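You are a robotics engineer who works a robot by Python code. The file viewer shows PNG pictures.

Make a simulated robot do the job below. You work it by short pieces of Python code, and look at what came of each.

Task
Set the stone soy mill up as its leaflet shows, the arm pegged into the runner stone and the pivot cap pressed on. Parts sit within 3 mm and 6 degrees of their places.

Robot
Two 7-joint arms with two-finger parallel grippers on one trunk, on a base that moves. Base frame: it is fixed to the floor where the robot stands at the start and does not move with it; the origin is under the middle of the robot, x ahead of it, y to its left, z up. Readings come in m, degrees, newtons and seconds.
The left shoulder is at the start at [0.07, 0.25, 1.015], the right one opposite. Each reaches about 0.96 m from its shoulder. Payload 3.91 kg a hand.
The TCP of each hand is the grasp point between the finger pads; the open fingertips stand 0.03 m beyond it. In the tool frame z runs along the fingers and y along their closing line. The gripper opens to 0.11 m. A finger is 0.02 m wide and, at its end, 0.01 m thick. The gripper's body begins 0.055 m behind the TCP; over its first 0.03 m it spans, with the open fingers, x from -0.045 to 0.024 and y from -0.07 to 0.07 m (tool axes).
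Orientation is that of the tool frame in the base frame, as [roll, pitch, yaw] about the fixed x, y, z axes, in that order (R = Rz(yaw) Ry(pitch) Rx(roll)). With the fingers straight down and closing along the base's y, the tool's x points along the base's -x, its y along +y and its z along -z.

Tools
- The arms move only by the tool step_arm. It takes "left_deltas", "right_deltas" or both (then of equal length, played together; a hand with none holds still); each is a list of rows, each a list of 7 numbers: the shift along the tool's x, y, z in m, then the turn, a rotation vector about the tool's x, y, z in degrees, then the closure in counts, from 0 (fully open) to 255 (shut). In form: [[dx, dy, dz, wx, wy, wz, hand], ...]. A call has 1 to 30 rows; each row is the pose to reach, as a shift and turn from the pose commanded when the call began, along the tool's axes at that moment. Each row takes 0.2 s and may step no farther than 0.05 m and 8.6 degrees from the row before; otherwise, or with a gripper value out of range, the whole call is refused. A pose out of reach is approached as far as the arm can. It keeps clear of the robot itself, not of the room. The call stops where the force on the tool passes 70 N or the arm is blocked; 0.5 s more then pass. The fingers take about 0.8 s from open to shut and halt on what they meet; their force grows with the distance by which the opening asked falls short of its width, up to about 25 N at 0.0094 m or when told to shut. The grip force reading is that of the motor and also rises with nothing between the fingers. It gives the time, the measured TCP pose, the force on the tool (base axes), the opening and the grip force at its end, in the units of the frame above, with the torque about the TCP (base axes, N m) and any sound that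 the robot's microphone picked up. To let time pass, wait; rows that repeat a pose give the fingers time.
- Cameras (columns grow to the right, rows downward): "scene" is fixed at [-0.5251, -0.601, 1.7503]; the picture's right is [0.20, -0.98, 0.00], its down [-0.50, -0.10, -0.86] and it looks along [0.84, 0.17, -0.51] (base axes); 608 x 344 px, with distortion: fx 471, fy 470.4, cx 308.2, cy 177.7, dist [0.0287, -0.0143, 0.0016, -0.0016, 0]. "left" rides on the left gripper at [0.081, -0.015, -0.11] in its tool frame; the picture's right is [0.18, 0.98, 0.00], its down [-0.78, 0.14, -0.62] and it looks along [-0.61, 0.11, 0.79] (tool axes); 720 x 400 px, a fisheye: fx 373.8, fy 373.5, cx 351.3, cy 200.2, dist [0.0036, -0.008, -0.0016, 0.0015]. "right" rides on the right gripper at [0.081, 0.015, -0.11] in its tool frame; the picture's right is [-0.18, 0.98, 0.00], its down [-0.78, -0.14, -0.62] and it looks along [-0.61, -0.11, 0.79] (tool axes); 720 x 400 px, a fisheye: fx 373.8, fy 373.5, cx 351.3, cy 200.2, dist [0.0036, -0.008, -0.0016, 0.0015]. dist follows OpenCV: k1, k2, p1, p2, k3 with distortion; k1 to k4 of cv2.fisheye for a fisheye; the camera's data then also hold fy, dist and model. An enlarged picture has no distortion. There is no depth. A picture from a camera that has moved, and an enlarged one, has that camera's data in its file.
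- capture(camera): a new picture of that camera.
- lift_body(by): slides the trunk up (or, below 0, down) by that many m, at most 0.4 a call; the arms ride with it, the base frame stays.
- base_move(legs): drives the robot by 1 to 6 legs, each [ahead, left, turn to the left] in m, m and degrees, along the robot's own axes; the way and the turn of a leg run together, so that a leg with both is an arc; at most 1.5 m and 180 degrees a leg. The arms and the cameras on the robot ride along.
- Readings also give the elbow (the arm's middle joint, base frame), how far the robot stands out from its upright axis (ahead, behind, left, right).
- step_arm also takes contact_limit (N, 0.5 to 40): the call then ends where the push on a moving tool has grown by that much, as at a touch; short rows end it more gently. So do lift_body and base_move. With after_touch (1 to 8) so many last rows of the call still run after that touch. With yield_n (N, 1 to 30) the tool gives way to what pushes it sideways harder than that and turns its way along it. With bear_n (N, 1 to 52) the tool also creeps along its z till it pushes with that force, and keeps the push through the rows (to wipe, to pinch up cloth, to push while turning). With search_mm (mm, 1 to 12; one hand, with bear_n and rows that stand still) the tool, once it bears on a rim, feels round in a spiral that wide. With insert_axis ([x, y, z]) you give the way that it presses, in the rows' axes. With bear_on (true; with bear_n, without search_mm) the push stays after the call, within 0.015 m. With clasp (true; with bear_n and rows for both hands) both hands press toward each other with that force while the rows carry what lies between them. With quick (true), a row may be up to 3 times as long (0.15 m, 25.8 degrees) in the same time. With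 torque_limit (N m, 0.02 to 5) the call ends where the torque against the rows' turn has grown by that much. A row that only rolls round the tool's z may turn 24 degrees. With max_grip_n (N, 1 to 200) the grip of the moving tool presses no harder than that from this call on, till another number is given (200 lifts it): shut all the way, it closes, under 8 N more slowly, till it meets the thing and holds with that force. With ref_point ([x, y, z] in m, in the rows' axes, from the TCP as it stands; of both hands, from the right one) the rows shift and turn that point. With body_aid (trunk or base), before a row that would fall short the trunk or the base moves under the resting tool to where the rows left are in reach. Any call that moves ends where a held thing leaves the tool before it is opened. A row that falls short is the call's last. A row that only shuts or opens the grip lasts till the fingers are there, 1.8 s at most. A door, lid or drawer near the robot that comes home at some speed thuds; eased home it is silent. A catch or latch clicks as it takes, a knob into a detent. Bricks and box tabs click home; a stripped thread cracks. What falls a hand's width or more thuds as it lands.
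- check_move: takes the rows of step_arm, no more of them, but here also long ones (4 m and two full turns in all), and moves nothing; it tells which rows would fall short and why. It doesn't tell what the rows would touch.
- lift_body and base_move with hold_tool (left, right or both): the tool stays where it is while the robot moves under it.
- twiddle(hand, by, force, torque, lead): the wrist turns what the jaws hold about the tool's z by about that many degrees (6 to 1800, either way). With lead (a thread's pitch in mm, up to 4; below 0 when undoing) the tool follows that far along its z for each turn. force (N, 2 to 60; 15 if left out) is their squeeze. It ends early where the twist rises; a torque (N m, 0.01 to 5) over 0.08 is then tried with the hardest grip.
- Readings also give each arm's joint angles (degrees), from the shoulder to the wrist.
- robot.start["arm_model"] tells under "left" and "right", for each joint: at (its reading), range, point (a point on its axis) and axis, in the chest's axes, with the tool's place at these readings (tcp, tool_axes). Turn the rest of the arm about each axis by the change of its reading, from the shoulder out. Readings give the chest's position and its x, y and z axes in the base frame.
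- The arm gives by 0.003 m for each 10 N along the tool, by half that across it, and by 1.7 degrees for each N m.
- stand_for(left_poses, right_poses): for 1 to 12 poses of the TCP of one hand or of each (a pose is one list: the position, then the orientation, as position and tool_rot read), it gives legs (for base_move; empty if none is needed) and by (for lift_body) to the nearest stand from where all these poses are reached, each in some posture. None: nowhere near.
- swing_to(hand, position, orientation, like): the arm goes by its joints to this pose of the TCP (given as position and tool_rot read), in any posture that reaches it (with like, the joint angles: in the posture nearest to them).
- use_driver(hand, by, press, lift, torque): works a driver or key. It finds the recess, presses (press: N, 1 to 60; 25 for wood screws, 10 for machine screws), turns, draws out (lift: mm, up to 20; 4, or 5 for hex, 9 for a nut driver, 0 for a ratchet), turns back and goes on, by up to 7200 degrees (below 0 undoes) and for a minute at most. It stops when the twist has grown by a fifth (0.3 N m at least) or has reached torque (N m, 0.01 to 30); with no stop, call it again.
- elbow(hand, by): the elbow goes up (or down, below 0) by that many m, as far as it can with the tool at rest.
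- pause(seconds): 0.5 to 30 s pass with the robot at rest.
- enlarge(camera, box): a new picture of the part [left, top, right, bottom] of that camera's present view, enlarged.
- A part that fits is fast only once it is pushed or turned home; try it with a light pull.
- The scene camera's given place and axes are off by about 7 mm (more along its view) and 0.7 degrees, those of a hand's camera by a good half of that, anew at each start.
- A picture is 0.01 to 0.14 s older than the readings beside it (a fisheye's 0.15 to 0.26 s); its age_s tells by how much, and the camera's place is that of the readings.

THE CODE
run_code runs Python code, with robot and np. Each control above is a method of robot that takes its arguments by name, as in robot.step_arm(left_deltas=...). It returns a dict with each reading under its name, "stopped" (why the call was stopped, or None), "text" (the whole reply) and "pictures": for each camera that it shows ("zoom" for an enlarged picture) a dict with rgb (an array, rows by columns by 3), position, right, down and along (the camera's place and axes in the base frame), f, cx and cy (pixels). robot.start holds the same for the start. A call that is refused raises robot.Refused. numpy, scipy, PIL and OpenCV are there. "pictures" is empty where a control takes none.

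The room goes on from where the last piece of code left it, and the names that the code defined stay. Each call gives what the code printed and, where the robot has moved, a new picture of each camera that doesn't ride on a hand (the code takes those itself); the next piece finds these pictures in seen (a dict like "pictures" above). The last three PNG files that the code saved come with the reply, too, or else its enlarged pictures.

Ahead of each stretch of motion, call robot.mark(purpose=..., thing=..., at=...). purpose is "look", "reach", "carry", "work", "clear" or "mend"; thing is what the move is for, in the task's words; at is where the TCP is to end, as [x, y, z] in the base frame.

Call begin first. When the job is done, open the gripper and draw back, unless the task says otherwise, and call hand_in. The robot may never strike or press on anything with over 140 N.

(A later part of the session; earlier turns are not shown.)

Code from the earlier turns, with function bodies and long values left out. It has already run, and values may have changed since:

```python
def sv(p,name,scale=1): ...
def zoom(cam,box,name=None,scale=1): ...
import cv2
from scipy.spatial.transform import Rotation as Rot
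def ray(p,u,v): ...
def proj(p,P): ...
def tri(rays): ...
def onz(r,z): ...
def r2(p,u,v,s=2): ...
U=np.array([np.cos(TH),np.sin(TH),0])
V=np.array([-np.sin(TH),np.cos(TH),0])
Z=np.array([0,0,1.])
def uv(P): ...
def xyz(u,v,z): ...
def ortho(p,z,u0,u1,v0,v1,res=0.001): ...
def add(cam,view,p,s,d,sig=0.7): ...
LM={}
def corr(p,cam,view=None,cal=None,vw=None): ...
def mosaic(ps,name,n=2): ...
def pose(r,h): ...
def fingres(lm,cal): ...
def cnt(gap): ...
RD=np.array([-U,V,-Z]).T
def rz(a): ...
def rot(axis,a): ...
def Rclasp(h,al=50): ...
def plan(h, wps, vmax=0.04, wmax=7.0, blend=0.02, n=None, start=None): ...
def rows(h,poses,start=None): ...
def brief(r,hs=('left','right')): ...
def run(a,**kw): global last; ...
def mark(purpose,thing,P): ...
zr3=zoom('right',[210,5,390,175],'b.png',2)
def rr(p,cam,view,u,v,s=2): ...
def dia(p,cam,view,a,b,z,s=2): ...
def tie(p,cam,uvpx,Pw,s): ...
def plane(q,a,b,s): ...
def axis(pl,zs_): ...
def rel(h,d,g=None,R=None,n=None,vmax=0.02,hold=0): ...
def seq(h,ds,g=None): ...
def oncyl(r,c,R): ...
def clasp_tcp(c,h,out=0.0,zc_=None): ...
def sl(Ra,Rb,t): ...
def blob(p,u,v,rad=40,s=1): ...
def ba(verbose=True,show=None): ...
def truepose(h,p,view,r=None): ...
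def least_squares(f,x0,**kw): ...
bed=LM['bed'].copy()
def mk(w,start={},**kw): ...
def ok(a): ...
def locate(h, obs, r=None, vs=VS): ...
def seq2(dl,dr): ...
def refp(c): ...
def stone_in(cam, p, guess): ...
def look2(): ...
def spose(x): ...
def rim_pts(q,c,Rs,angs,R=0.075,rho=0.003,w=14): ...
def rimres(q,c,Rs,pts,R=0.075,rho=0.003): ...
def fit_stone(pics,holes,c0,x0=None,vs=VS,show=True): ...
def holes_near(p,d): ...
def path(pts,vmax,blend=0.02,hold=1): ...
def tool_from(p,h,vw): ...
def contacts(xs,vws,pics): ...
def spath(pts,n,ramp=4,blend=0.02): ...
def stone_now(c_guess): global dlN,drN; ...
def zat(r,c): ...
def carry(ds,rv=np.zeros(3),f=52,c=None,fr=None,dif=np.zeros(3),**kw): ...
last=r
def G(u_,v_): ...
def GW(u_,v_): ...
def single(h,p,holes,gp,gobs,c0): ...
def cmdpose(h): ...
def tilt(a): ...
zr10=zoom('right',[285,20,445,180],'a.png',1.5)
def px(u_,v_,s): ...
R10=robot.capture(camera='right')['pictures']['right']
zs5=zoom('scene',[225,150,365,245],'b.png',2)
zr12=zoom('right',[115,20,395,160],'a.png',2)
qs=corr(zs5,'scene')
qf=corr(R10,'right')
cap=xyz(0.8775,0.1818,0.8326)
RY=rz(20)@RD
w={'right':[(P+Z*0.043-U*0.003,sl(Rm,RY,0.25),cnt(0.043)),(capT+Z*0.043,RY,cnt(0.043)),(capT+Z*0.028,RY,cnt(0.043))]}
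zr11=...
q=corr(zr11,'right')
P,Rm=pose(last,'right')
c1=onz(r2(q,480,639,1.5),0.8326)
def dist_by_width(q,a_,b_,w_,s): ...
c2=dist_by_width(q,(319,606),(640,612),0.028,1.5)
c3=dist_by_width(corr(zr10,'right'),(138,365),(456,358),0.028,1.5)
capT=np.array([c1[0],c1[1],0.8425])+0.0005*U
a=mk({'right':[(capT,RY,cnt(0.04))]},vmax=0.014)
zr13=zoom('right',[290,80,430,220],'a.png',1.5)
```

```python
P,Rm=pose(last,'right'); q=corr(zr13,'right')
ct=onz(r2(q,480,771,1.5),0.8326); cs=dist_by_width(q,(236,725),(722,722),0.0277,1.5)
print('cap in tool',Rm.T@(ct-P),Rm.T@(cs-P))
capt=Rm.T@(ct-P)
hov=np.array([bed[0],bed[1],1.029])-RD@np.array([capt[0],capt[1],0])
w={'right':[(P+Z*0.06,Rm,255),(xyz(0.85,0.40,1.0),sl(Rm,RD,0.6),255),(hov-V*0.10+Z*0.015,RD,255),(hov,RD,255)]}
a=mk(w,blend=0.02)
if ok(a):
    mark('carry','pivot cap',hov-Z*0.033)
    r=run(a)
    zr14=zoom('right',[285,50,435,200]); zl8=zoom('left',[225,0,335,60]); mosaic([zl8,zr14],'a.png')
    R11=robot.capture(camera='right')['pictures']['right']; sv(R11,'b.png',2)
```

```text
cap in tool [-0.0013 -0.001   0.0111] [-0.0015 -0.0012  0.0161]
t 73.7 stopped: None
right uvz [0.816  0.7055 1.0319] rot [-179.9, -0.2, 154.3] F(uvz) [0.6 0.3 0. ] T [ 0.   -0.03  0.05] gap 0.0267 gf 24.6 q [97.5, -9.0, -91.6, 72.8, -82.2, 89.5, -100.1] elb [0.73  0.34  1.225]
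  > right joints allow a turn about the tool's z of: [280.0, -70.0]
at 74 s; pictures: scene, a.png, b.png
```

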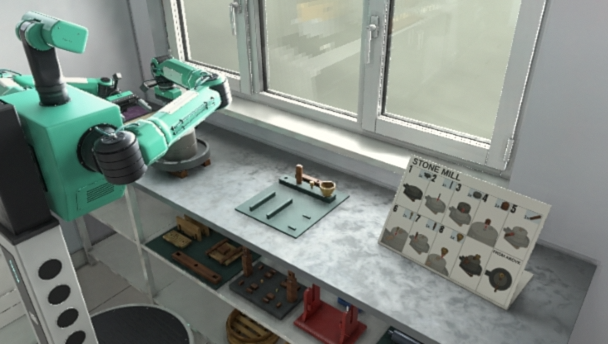

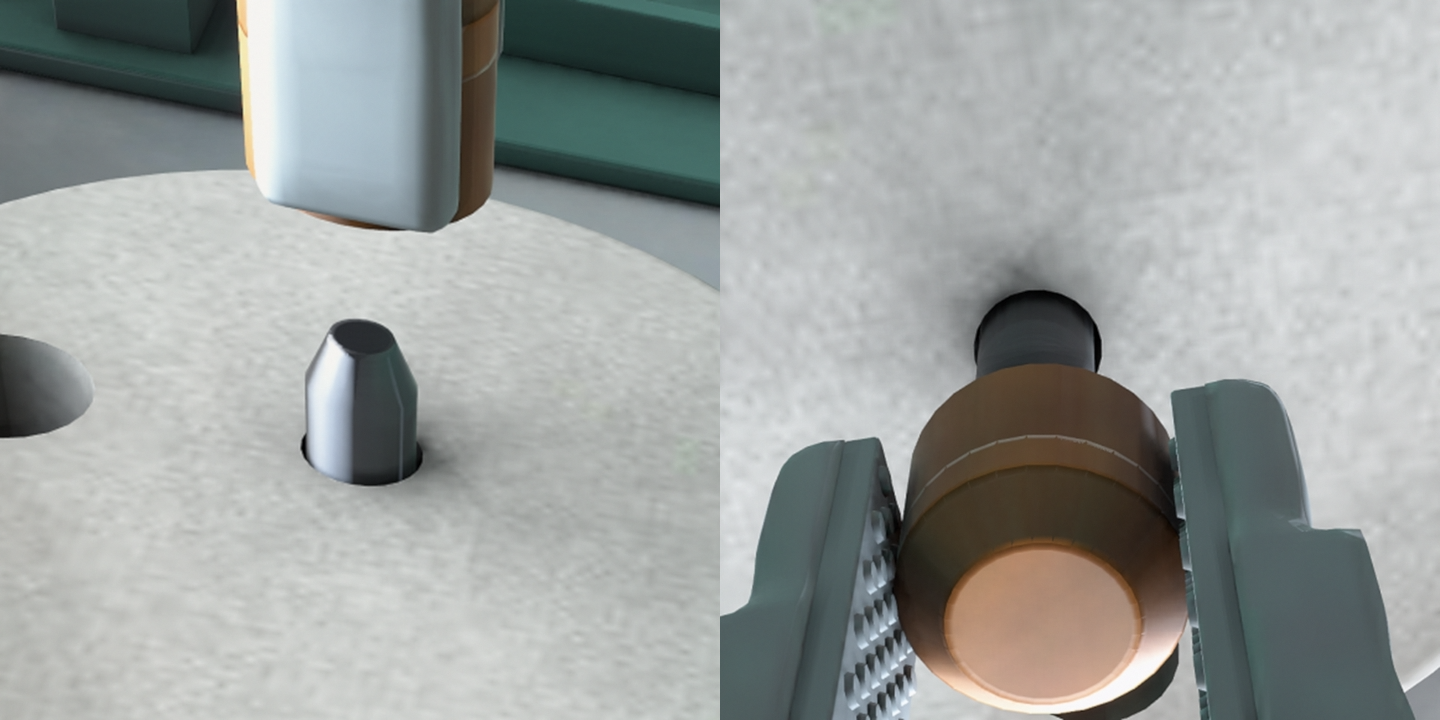

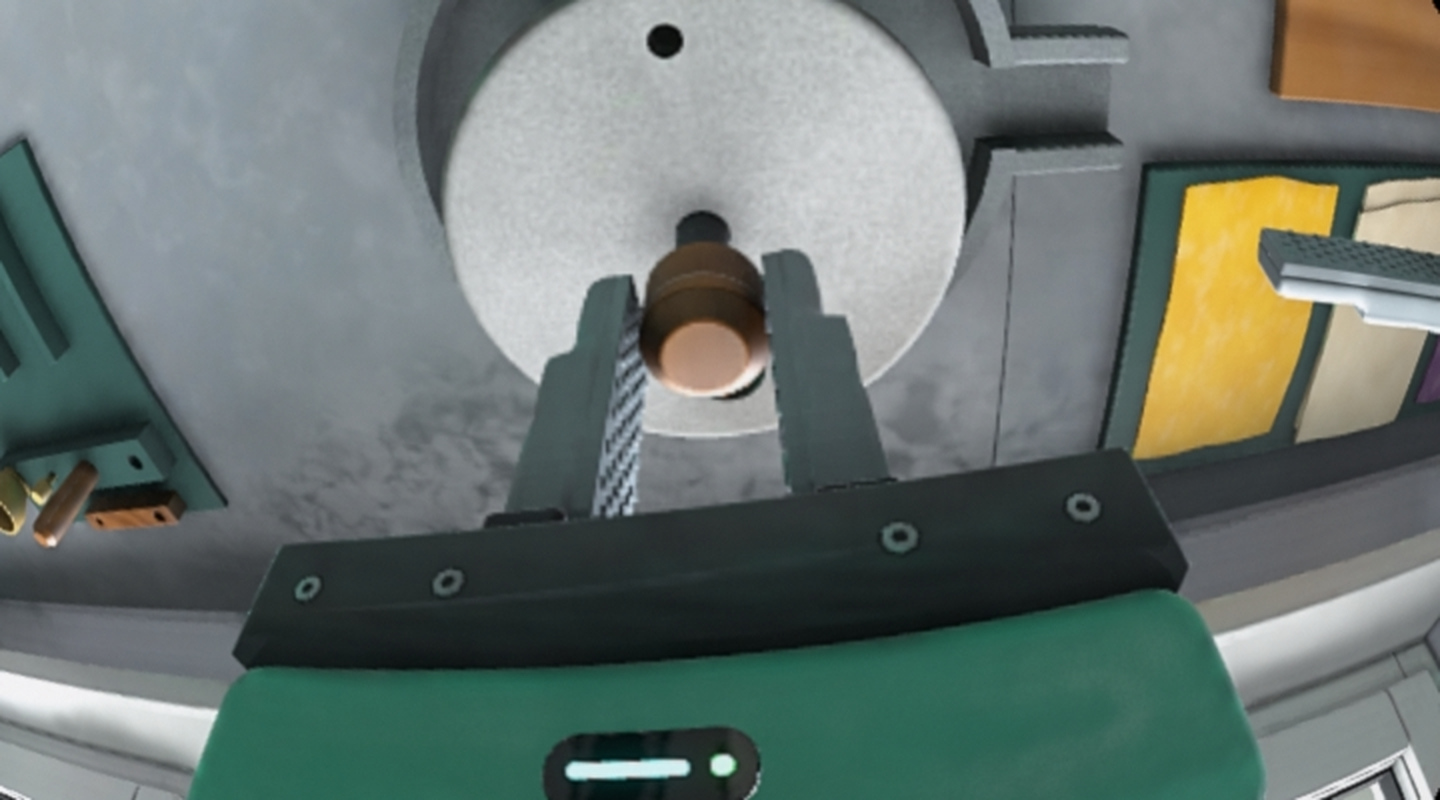

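```python
ZT=0.9590; top=np.array([bed[0],bed[1],ZT])
ql,el=tie(zl8,'left',(362,450),top,1); qr,er=tie(zr14,'right',(1038.5-720,347),top,1)
print(uv(el),uv(er))
pl=[plane(ql,(369,185),(369.5,30),1),plane(qr,(1041.5-720,480),(1043.5-720,622),1)]
for Pz in axis(pl,[0.995,1.02]): print('cap axis',uv(Pz-top*[1,1,0]))
print('pin top',uv(zat(r2(ql,362,336,1),top)-top))
P,Rm=pose(last,'right'); print('by reading',uv(P+Rm@capt-top))
print('peg hole',uv(onz(r2(corr(R11,'right'),665,40),ZT)-top-(-er)))
```

```text
[ 0.0014  0.0006 -0.0006] [ 0.0003 -0.0002  0.0002]
cap axis [-0.0013  0.0008  0.995 ]
cap axis [-0.0017  0.0012  1.02  ]
pin top [-0.0002 -0.      0.0151]
by reading [-0.0019 -0.0004  0.0618]
peg hole [-0.0553 -0.0003  0.0002]
at 74 s; pictures: none, as the robot has not moved
```

```python
c=xyz(0.0014,-0.0008,0)
ds=[c*min(1,i/2)-Z*0.0045*i for i in range(1,10)]
r=run(seq('right',ds),contact_limit=8)
zr14=zoom('right',[285,50,435,200]); zl8=zoom('left',[225,0,335,60]); mosaic([zl8,zr14],'a.png')
```

```text
t 76.3 stopped: stopped in row 9 (right hand): the force on the tool changed by as much as was asked; the commanded pose now lies on the row's line, as far along as the tool got
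right uvz [0.8184 0.7058 0.9955] rot [179.7, -0.2, 154.1] F(uvz) [-3.2  1.   0.8] T [0.03 0.08 0.  ] gap 0.0267 gf 25.1 q [94.6, -8.8, -93.7, 72.9, -84.3, 86.9, -100.1] elb [0.731 0.342 1.207]
  > right joints allow a turn about the tool's z of: [280.0, -70.0]
  > stopped in row 9 (right hand): the force on the tool changed by as much as was asked; the commanded pose now lies on the row's line, as far along as the tool got
at 76 s; pictures: scene, a.png
```

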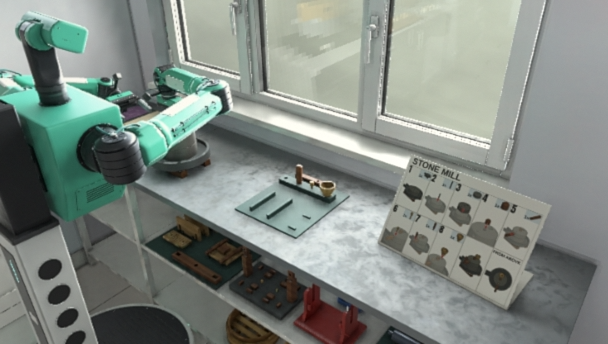

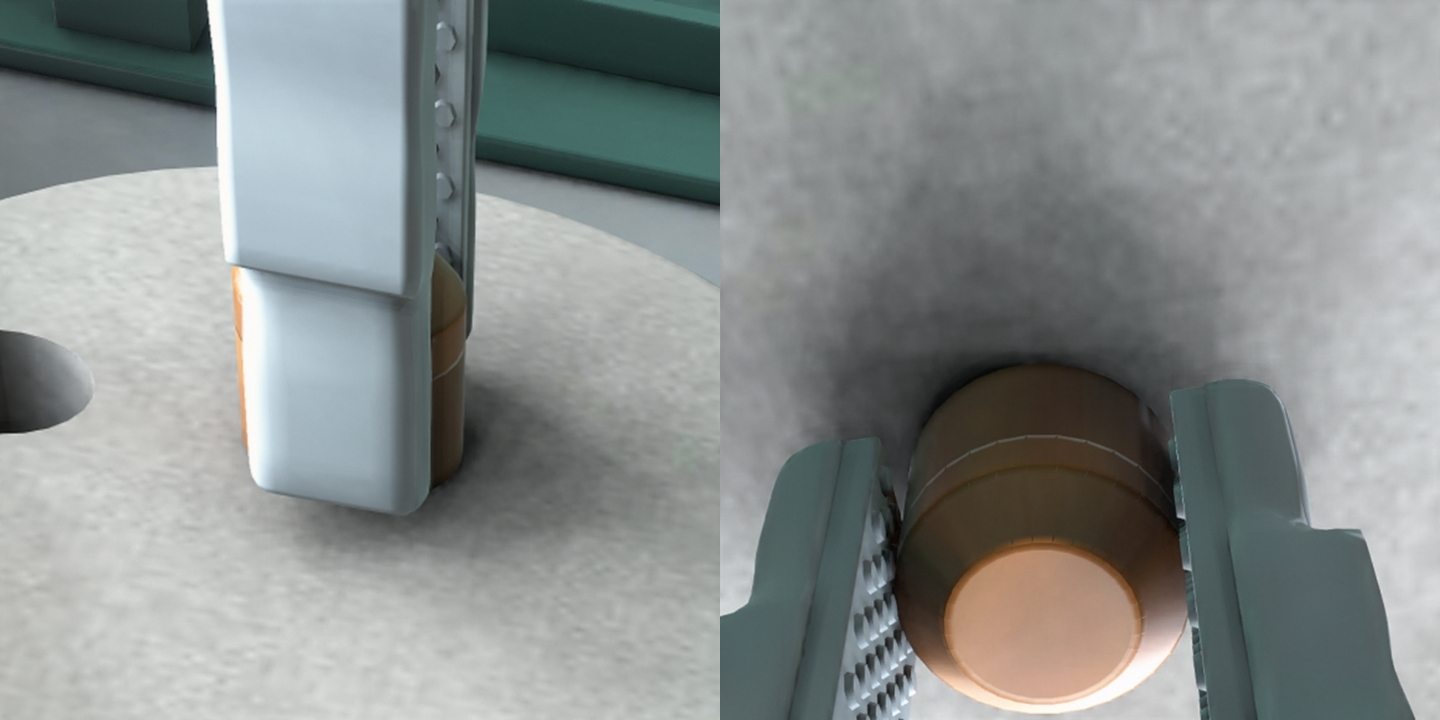

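```python
mark('work','pivot cap',pose(last,'right')[0])
r=run(seq('right',[xyz(-0.0004,0,0)]*7),bear_n=25)
zr14=zoom('right',[285,50,435,200]); zl8=zoom('left',[225,0,335,60]); mosaic([zl8,zr14],'a.png')
```

```text
t 77.9 stopped: None
right uvz [0.8165 0.7054 0.99  ] rot [179.6, 0.2, 154.1] F(uvz) [-1.1  0.8 24. ] T [-0.06  0.03  0.07] gap 0.0269 gf 25.1 q [94.2, -8.8, -94.1, 72.9, -84.9, 86.2, -100.1] elb [0.73  0.345 1.2  ]
  > left_mean force: [0.1, 0.11, -0.3]
  > right_mean force: [-0.11, 1.57, 19.08]
  > right joints allow a turn about the tool's z of: [270.0, -70.0]
  > heard: snap
at 78 s; pictures: scene, a.png
```

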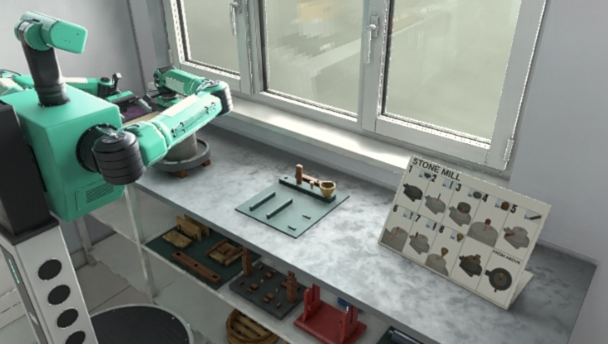

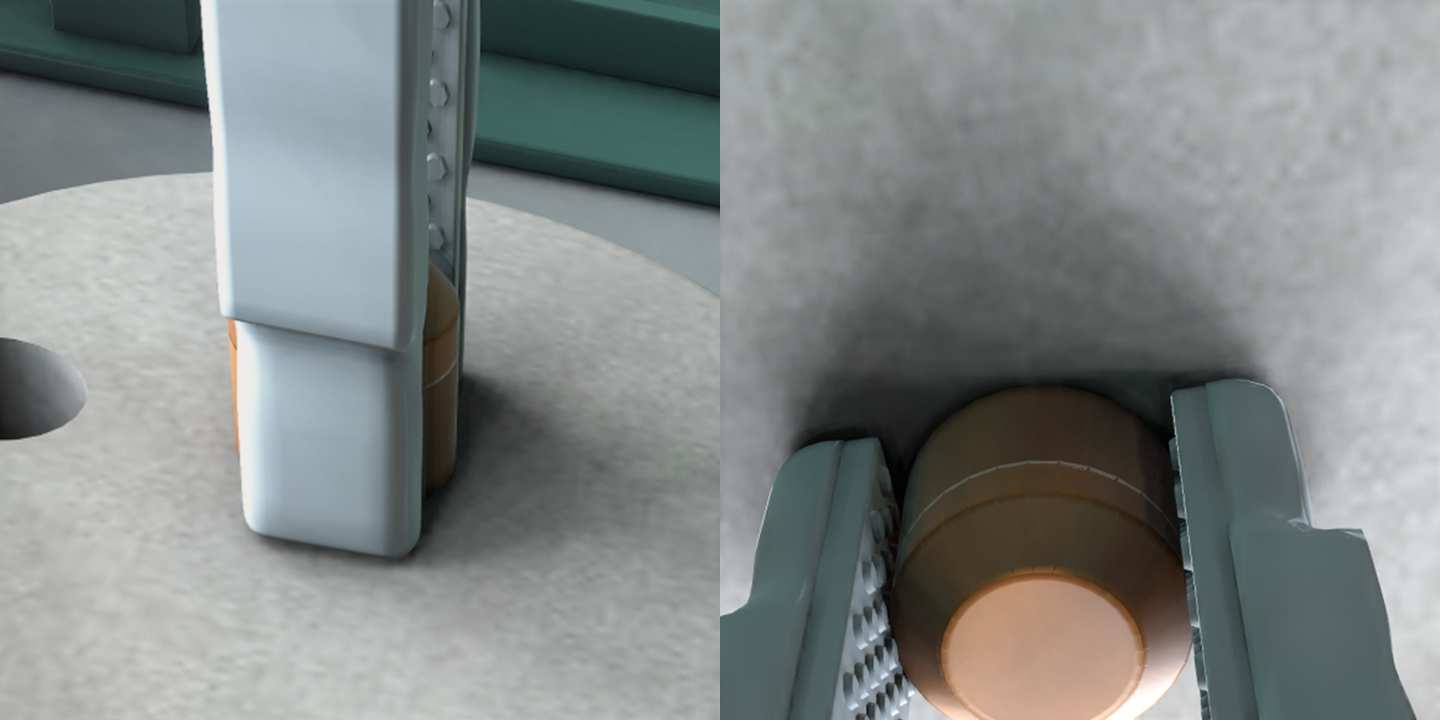

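```python
q=corr(zr3,'right','R2'); za=LM['ah1'][2]
cs=[onz(r2(q,*p_),za) for p_ in[(133,1248),(1166,1078),(1193,1215),(208,1383)]]
print([uv(c) for c in cs])
q=corr(zr10,'right')
t1=onz(r2(q,400,963,1.5),za); print(uv(t1))
o,d=r2(q,400,828,1.5); t=((t1-o)@U)/(d@U); print('arm bottom',uv(o+d*t))
ax=LM['ah1']-LM['ah2']; ax[2]=0; ax/=np.linalg.norm(ax); yawA=np.degrees(np.arctan2(ax@V,ax@U)); print(yawA)
BETA=40; RI=tilt(BETA); RA=rz(yawA)@RI
low=np.array([0.01,0,0.03])
def armTCP(vc):
    c=LM['ah2']+ax*(0.2326-vc); c[2]=0.8113   # lowest fingertip corner
    return c-RA@low
aT=armTCP(0.226); print(uv(aT),uv(RA[:,2]),uv(RA[:,0]))
for nm,p_ in[('tipfwd',(-0.01,0,0.03)),('body-x',(-0.045,0,-0.055)),('body+x',(0.024,0,-0.055)),('cam',(0.081,0.015,-0.11))]: print(nm,uv(aT+RA@np.array(p_)))
h1=RA.T@(LM['ah1']-aT); print('peg hole in tool',h1)
insT=xyz(0.8192-0.055,0.7049,ZT-0.0265+0.0097)-RI@h1; print(uv(insT))
st=cmdpose('right'); P,Rm=st
ps=[(P+Z*0.05,Rm,0),(xyz(0.93,0.42,1.02),sl(Rm,RA,0.6),0),(aT+Z*0.09,RA,0),(aT,RA,0),(aT+Z*0.11,RA,0),(xyz(0.80,0.42,0.99),sl(RA,RI,0.55),0),(insT-U*0.055-V*0.1+Z*0.02,RI,0),(insT-U*0.055,RI,0),(insT,RI,0)]
print(robot.check_move(right_deltas=rows('right',ps,start=st))['text'])
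```

```text
[array([1.0123, 0.1257, 0.8273]), array([1.0113, 0.2494, 0.8273]), array([1.0292, 0.2496, 0.8273]), array([1.0318, 0.127 , 0.8273])]
[1.0108 0.2105 0.8273]
arm bottom [1.0108 0.2118 0.8061]
-89.30015683434573
[1.0205 0.2376 0.8407] [ 0.0079 -0.6427 -0.766 ] [-0.0094  0.766  -0.6428]
tipfwd [1.0209 0.2107 0.8242]
body-x [1.0205 0.2385 0.9118]
body+x [1.0199 0.2914 0.8674]
cam [1.0339 0.3706 0.8729]
peg hole in tool [-0.0629  0.      0.0704]
[0.6708 0.7049 0.9556]
every row is in reach
at 78 s; pictures: scene
```

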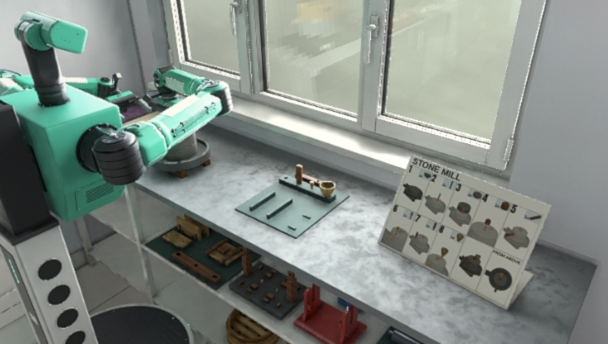

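```python
aT=aT-Z*0.0008
st=cmdpose('right'); P,Rm=st
pre=[(P+Z*0.006,Rm,cnt(0.04)),(P+Z*0.010,Rm,cnt(0.045))]
pr=plan('right',[(P+Z*0.06,Rm,cnt(0.045)),(xyz(0.93,0.42,1.01),sl(Rm,RA,0.65),cnt(0.04)),(aT+Z*0.11+V*0.04,RA,cnt(0.035)),(aT+Z*0.055+V*0.015,RA,cnt(0.035))],start=(pre[-1][0],Rm),blend=0.015)
a={'right_deltas':rows('right',pre+pr,start=st)}; print(len(pre+pr))
if ok(a):
    mark('reach','arm',aT)
    r=run(a)
    R12=robot.capture(camera='right')['pictures']['right']; sv(R12,'a.png',2)
    zr15=zoom('right',[260,20,460,220],'b.png',1.5)
    zl9=zoom('left',[215,0,365,80],'c.png',1.5)
```

```text
21
t 82.5 stopped: None
right uvz [1.0209 0.2494 0.8911] rot [-179.5, 40.4, 65.0] F(uvz) [-0.4  0.1 -0.6] T [-0.04  0.01 -0.03] gap 0.0352 gf 0.1 q [91.2, 14.1, -118.0, 56.1, -104.3, 93.9, -48.7] elb [0.729 0.18  1.17 ]
  > right joints allow a turn about the tool's z of: [220.0, -120.0]
at 82 s; pictures: scene, a.png, b.png, c.png
```

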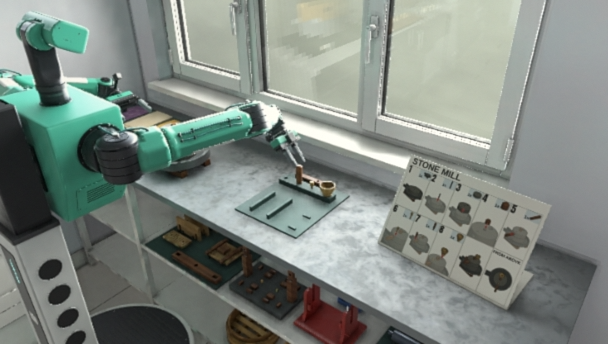

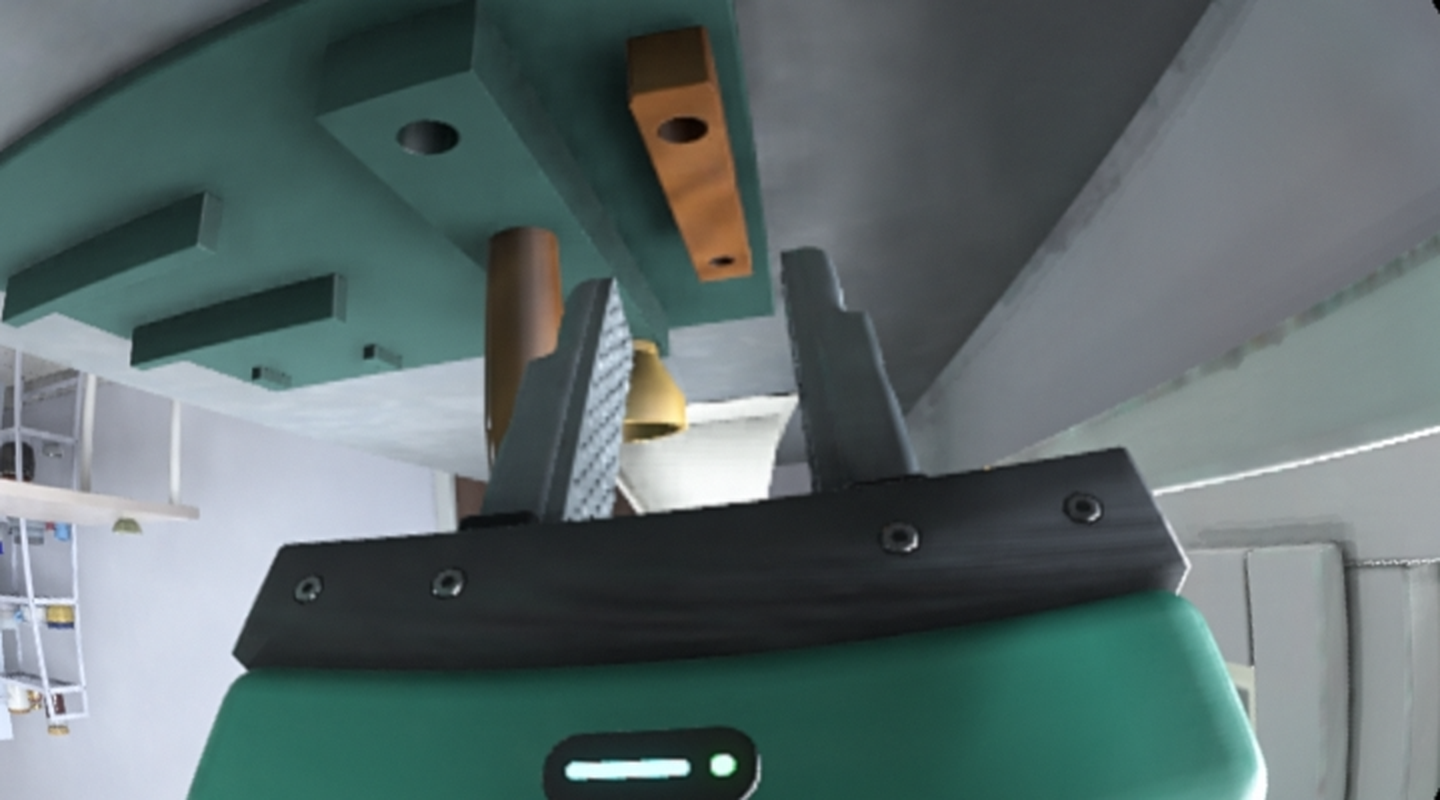

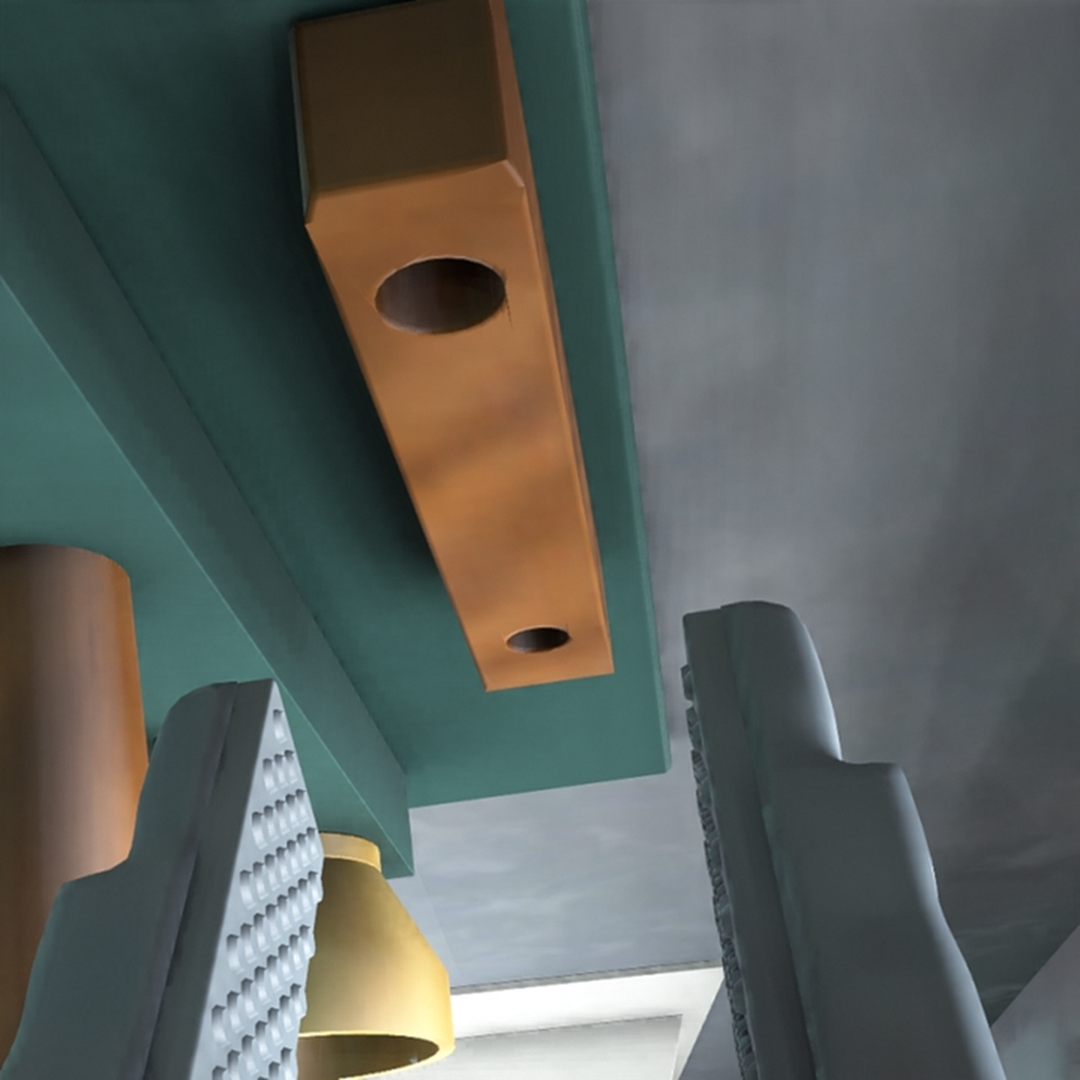

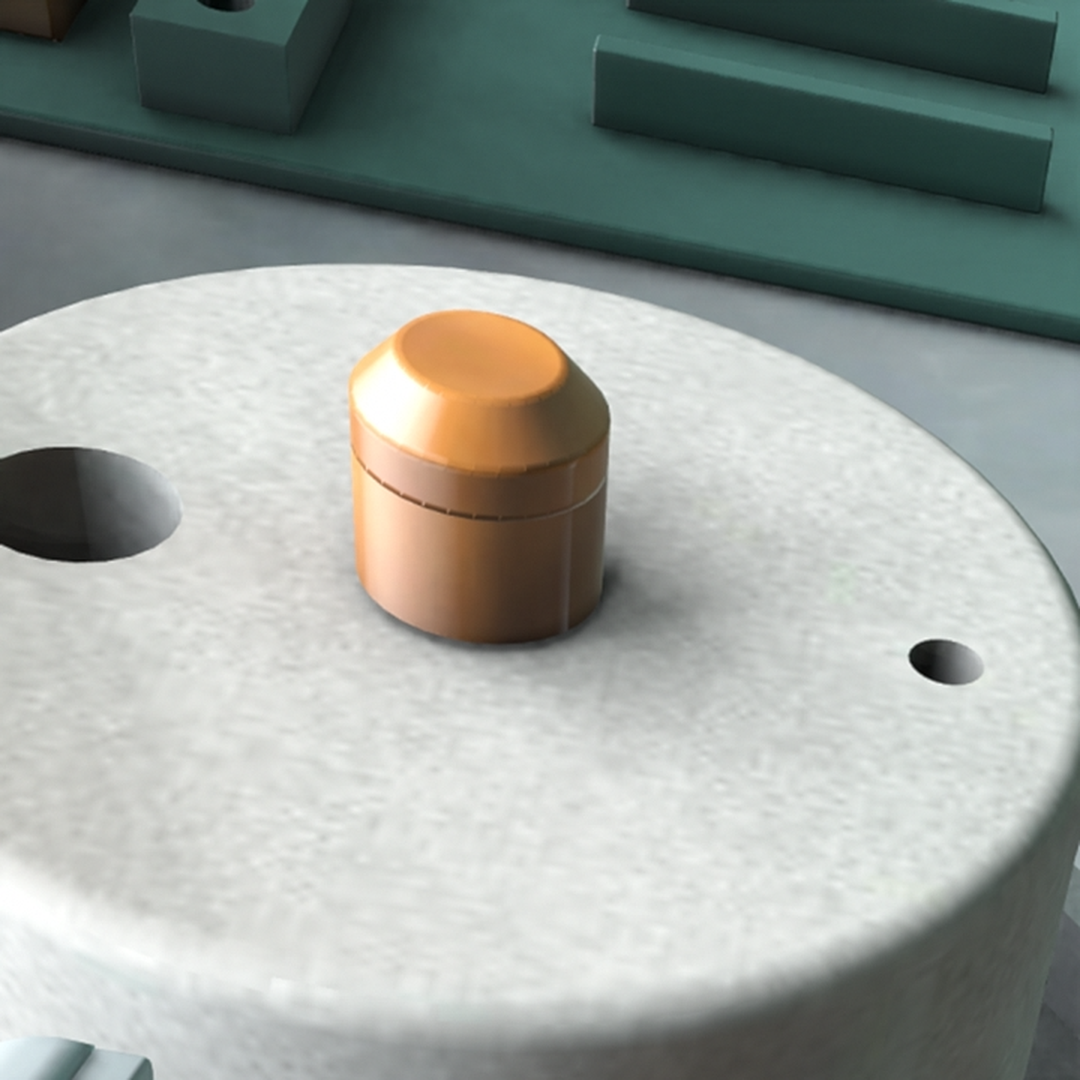

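```python
q=corr(zr15,'right')
for k in('ah1','ah2','tc3'): print(k,(proj(q,LM[k])+.5)*1.5-.5)
tp,x,e=locate('right',[(zr15,LM['ah2'],px(440,295,1.5),1.5),(zr15,LM['ah1'],px(538,639,1.5),1.5),(zr15,LM['tc3'],px(668,772,1.5),2.5),(R12,LM['rh'],px(427,137,2),0.7),(R12,LM['rc2'],px(317,117,2),1)])
print(uv(tp[0]),uv(tp[0]-pose(last,'right')[0]),e,np.degrees(Rot.from_matrix(tp[1]@RA.T).as_rotvec()))
print('sill',uv(onz(r2(corr(R12,'right'),1165,490),0.93)),uv(onz(r2(corr(R12,'right'),1165,490),0.91)),uv(onz(r2(corr(R12,'right'),1440,430),0.91)))
a=mk({'right':[(aT+Z*0.0015,RA,cnt(0.034))]},start={'right':tp},vmax=0.018)
if ok(a):
    r=run(a); zr16=zoom('right',[260,70,460,230],'a.png',1.5)
    Pt,Rt=pose(last,'right'); print(uv(Pt-aT))
```

```text
ah1 [536.8562 656.1918]
ah2 [434.2519 315.5833]
tc3 [666.4612 778.8323]
[1.0203 0.25   0.8934] [-0.0006  0.0007  0.0023] 2.896969176964461 [-0.2361  0.6775  0.0172]
sill [ 10.716  -17.5136   0.93  ] [-26.3265  50.9815   0.91  ] [-1.8672  2.8217  0.91  ]
t 83.8 stopped: None
right uvz [1.0216 0.2397 0.8397] rot [179.6, 39.9, 64.5] F(uvz) [0.1 1.1 0.1] T [0. 0. 0.] gap 0.0352 gf 0.0 q [86.6, 13.5, -118.9, 52.5, -106.0, 89.4, -48.3] elb [0.727 0.184 1.141]
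  > right joints allow a turn about the tool's z of: [220.0, -120.0]
[ 0.0011  0.0021 -0.0002]
at 84 s; pictures: scene, a.png
```

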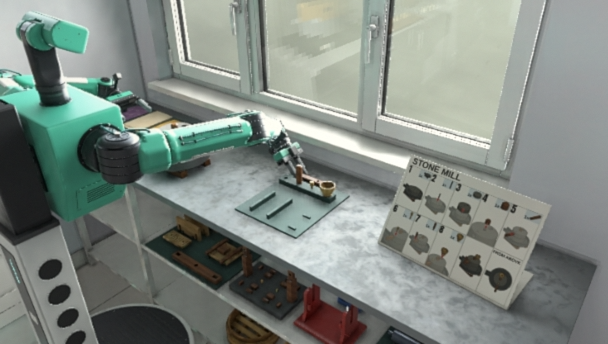

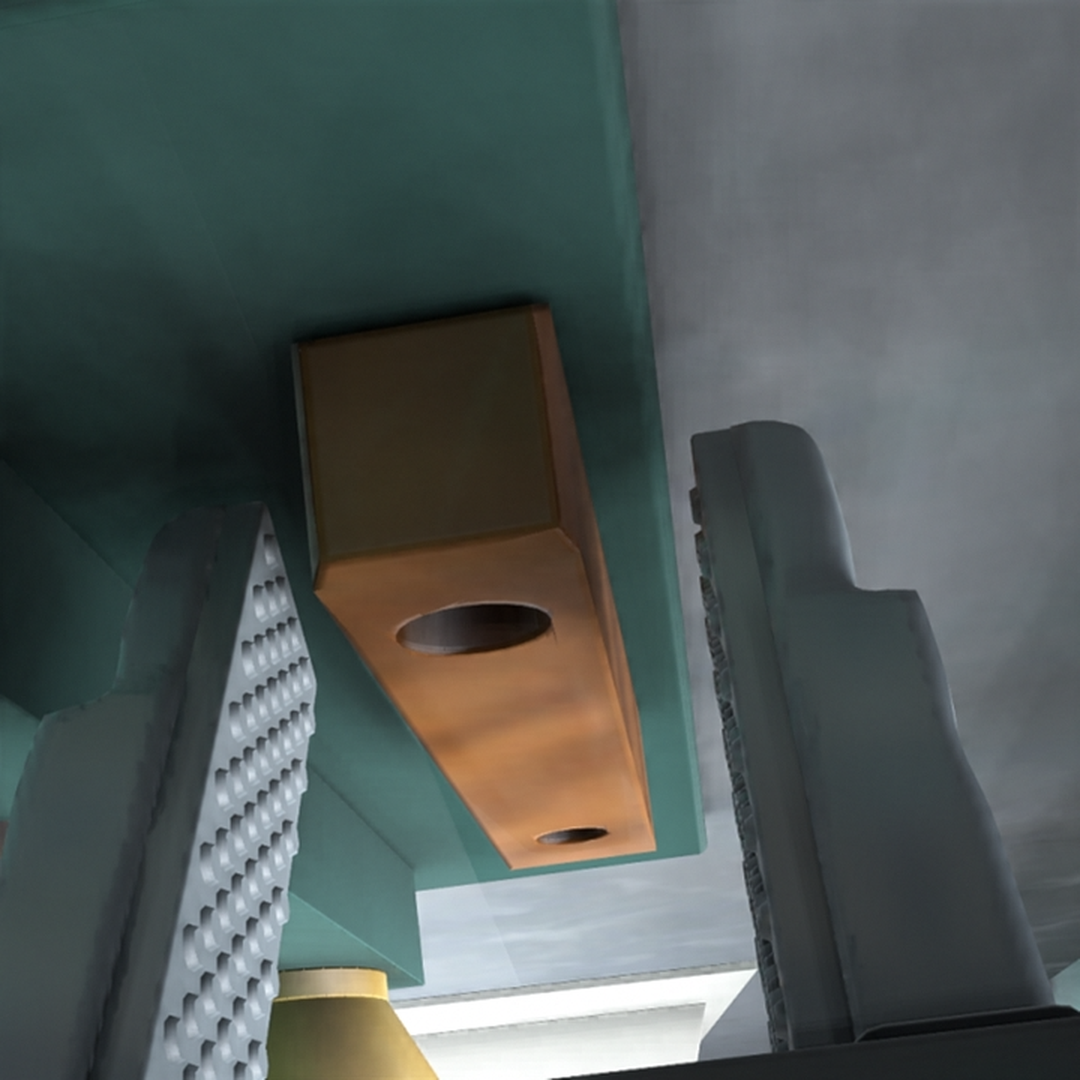

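```python
r=run({'right_deltas':[[0,0,0,0,0,0,255]]})
zr17=zoom('right',[290,100,430,215],'a.png',2)
```

```text
t 84.4 stopped: None
right uvz [1.0213 0.2394 0.8399] rot [179.8, 39.9, 64.5] F(uvz) [-0.1 -0.   1.1] T [ 0.04  0.01 -0.04] gap 0.0197 gf 24.9 q [86.6, 13.5, -118.9, 52.5, -106.0, 89.5, -48.3] elb [0.727 0.185 1.14 ]
  > left_mean force: [-0.13, 0.06, -0.06]
  > right_mean force: [0.08, 0.13, 0.03]
  > right joints allow a turn about the tool's z of: [220.0, -120.0]
at 84 s; pictures: scene, a.png
```

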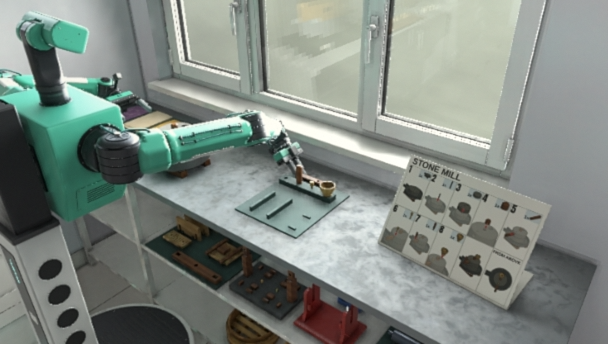

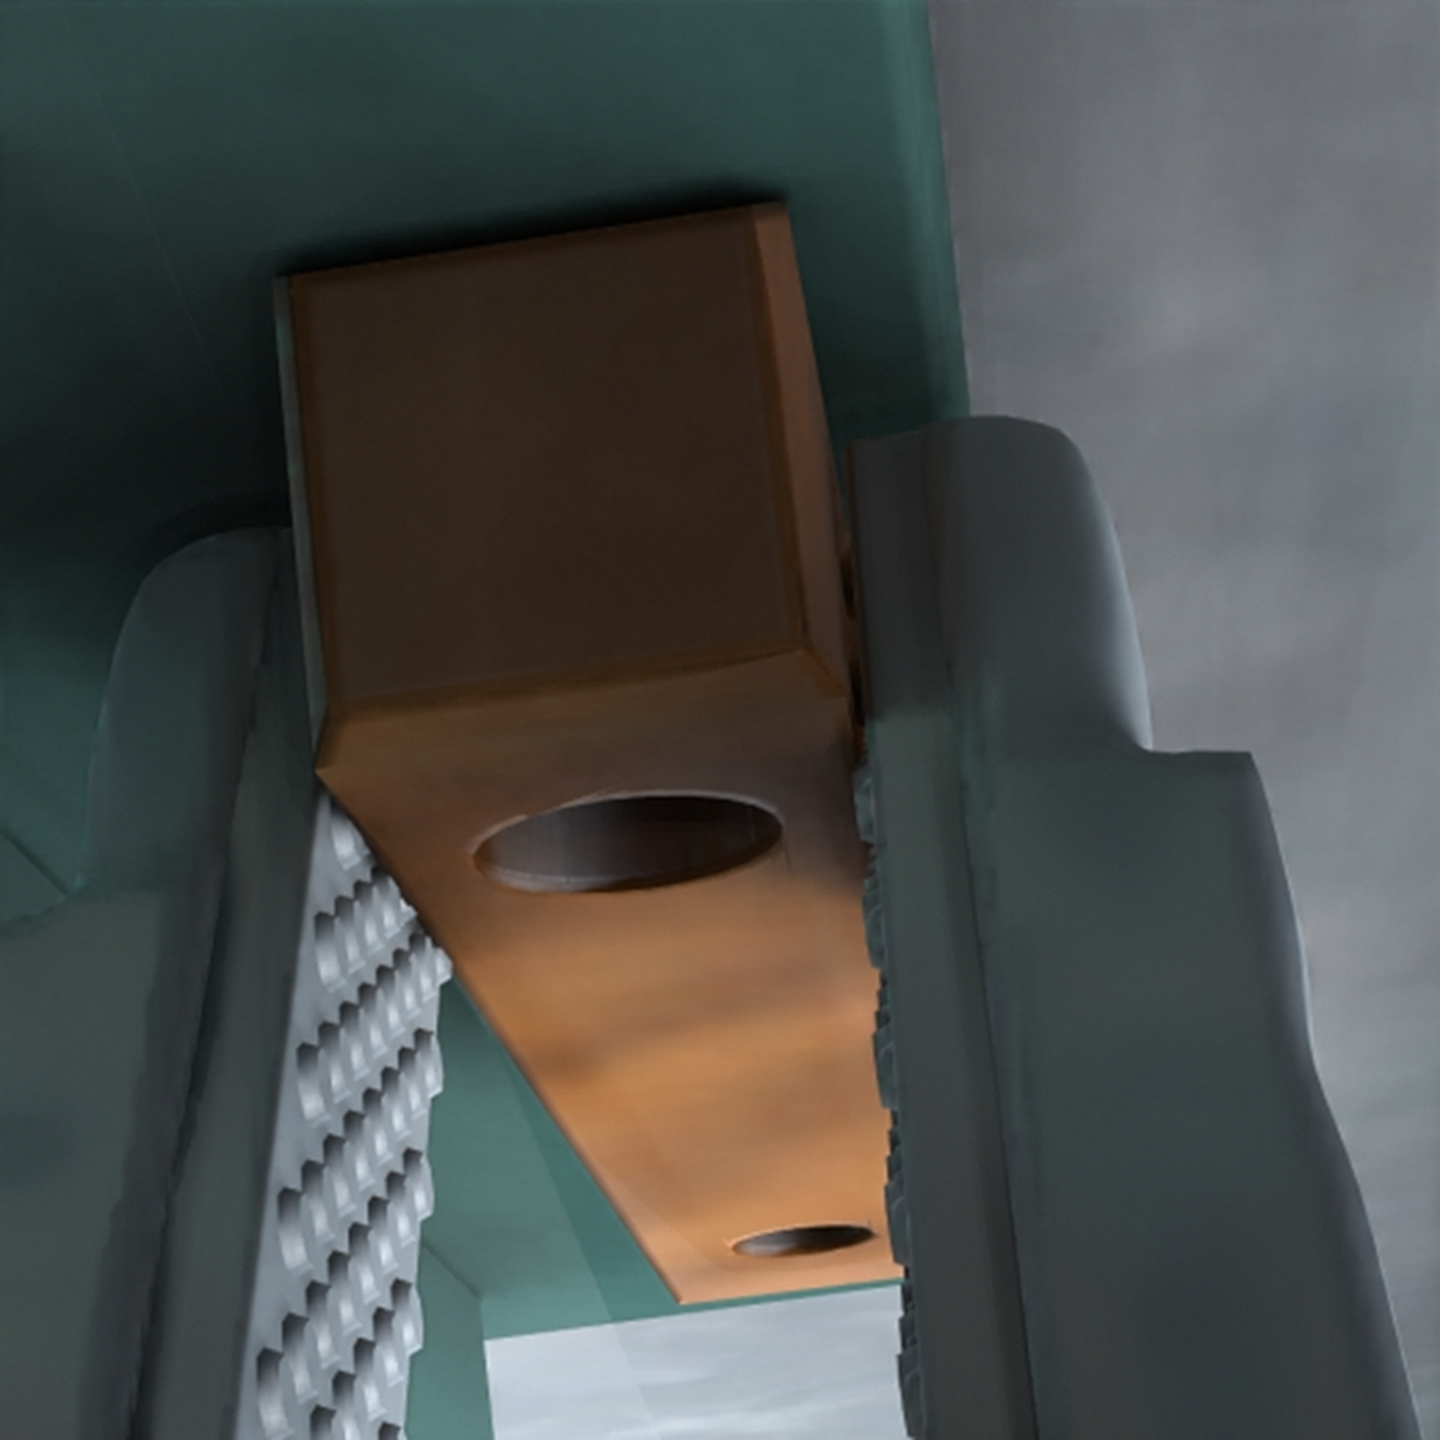

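```python
P,Rm=pose(last,'right')
h1=Rm.T@(LM['ah1']-P); h1[1]=0
RI=rz(-yawA)@Rm; RI=tilt(39.9)
insT=xyz(0.8192-0.055,0.7047,ZT-0.0265+0.0102)-RI@h1; print(uv(insT))
hov=insT-U*0.058
w={'right':[(P+Z*0.05+V*0.01,Rm,255),(xyz(0.98,0.35,0.96),sl(Rm,RI,0.15),255),(xyz(0.76,0.46,0.975),sl(Rm,RI,0.7),255),(hov-V*0.10+Z*0.005,RI,255),(hov,RI,255)]}
a=mk(w,blend=0.02,vmax=0.036); print(len(a['right_deltas']))
if ok(a):
    mark('carry','arm',insT)
    r=run(a)
    R13=robot.capture(camera='right')['pictures']['right']; L13=robot.capture(camera='left')['pictures']['left']
    mosaic([cv2.resize(np.asarray(q['rgb']).astype('uint8'),None,fx=1.7,fy=1.7,interpolation=cv2.INTER_CUBIC) for q in(L13,R13)],'b.png',1)
    zr18=zoom('right',[290,100,430,215],'a.png',2)
    zl10=zoom('left',[325,20,525,160],'c.png',2)
```

```text
[0.669  0.7047 0.9553]
23
t 89.4 stopped: None
right uvz [0.6091 0.7017 0.9573] rot [-179.9, 40.1, 154.1] F(uvz) [ 0.2 -0.2 -0.6] T [0.05 0.03 0.01] gap 0.0195 gf 24.9 q [103.6, -22.8, -105.5, 113.0, -115.0, 94.7, -43.2] elb [0.696 0.435 1.252]
  > right joints allow a turn about the tool's z of: [230.0, -10.0]
at 89 s; pictures: scene, b.png, a.png, c.png
```

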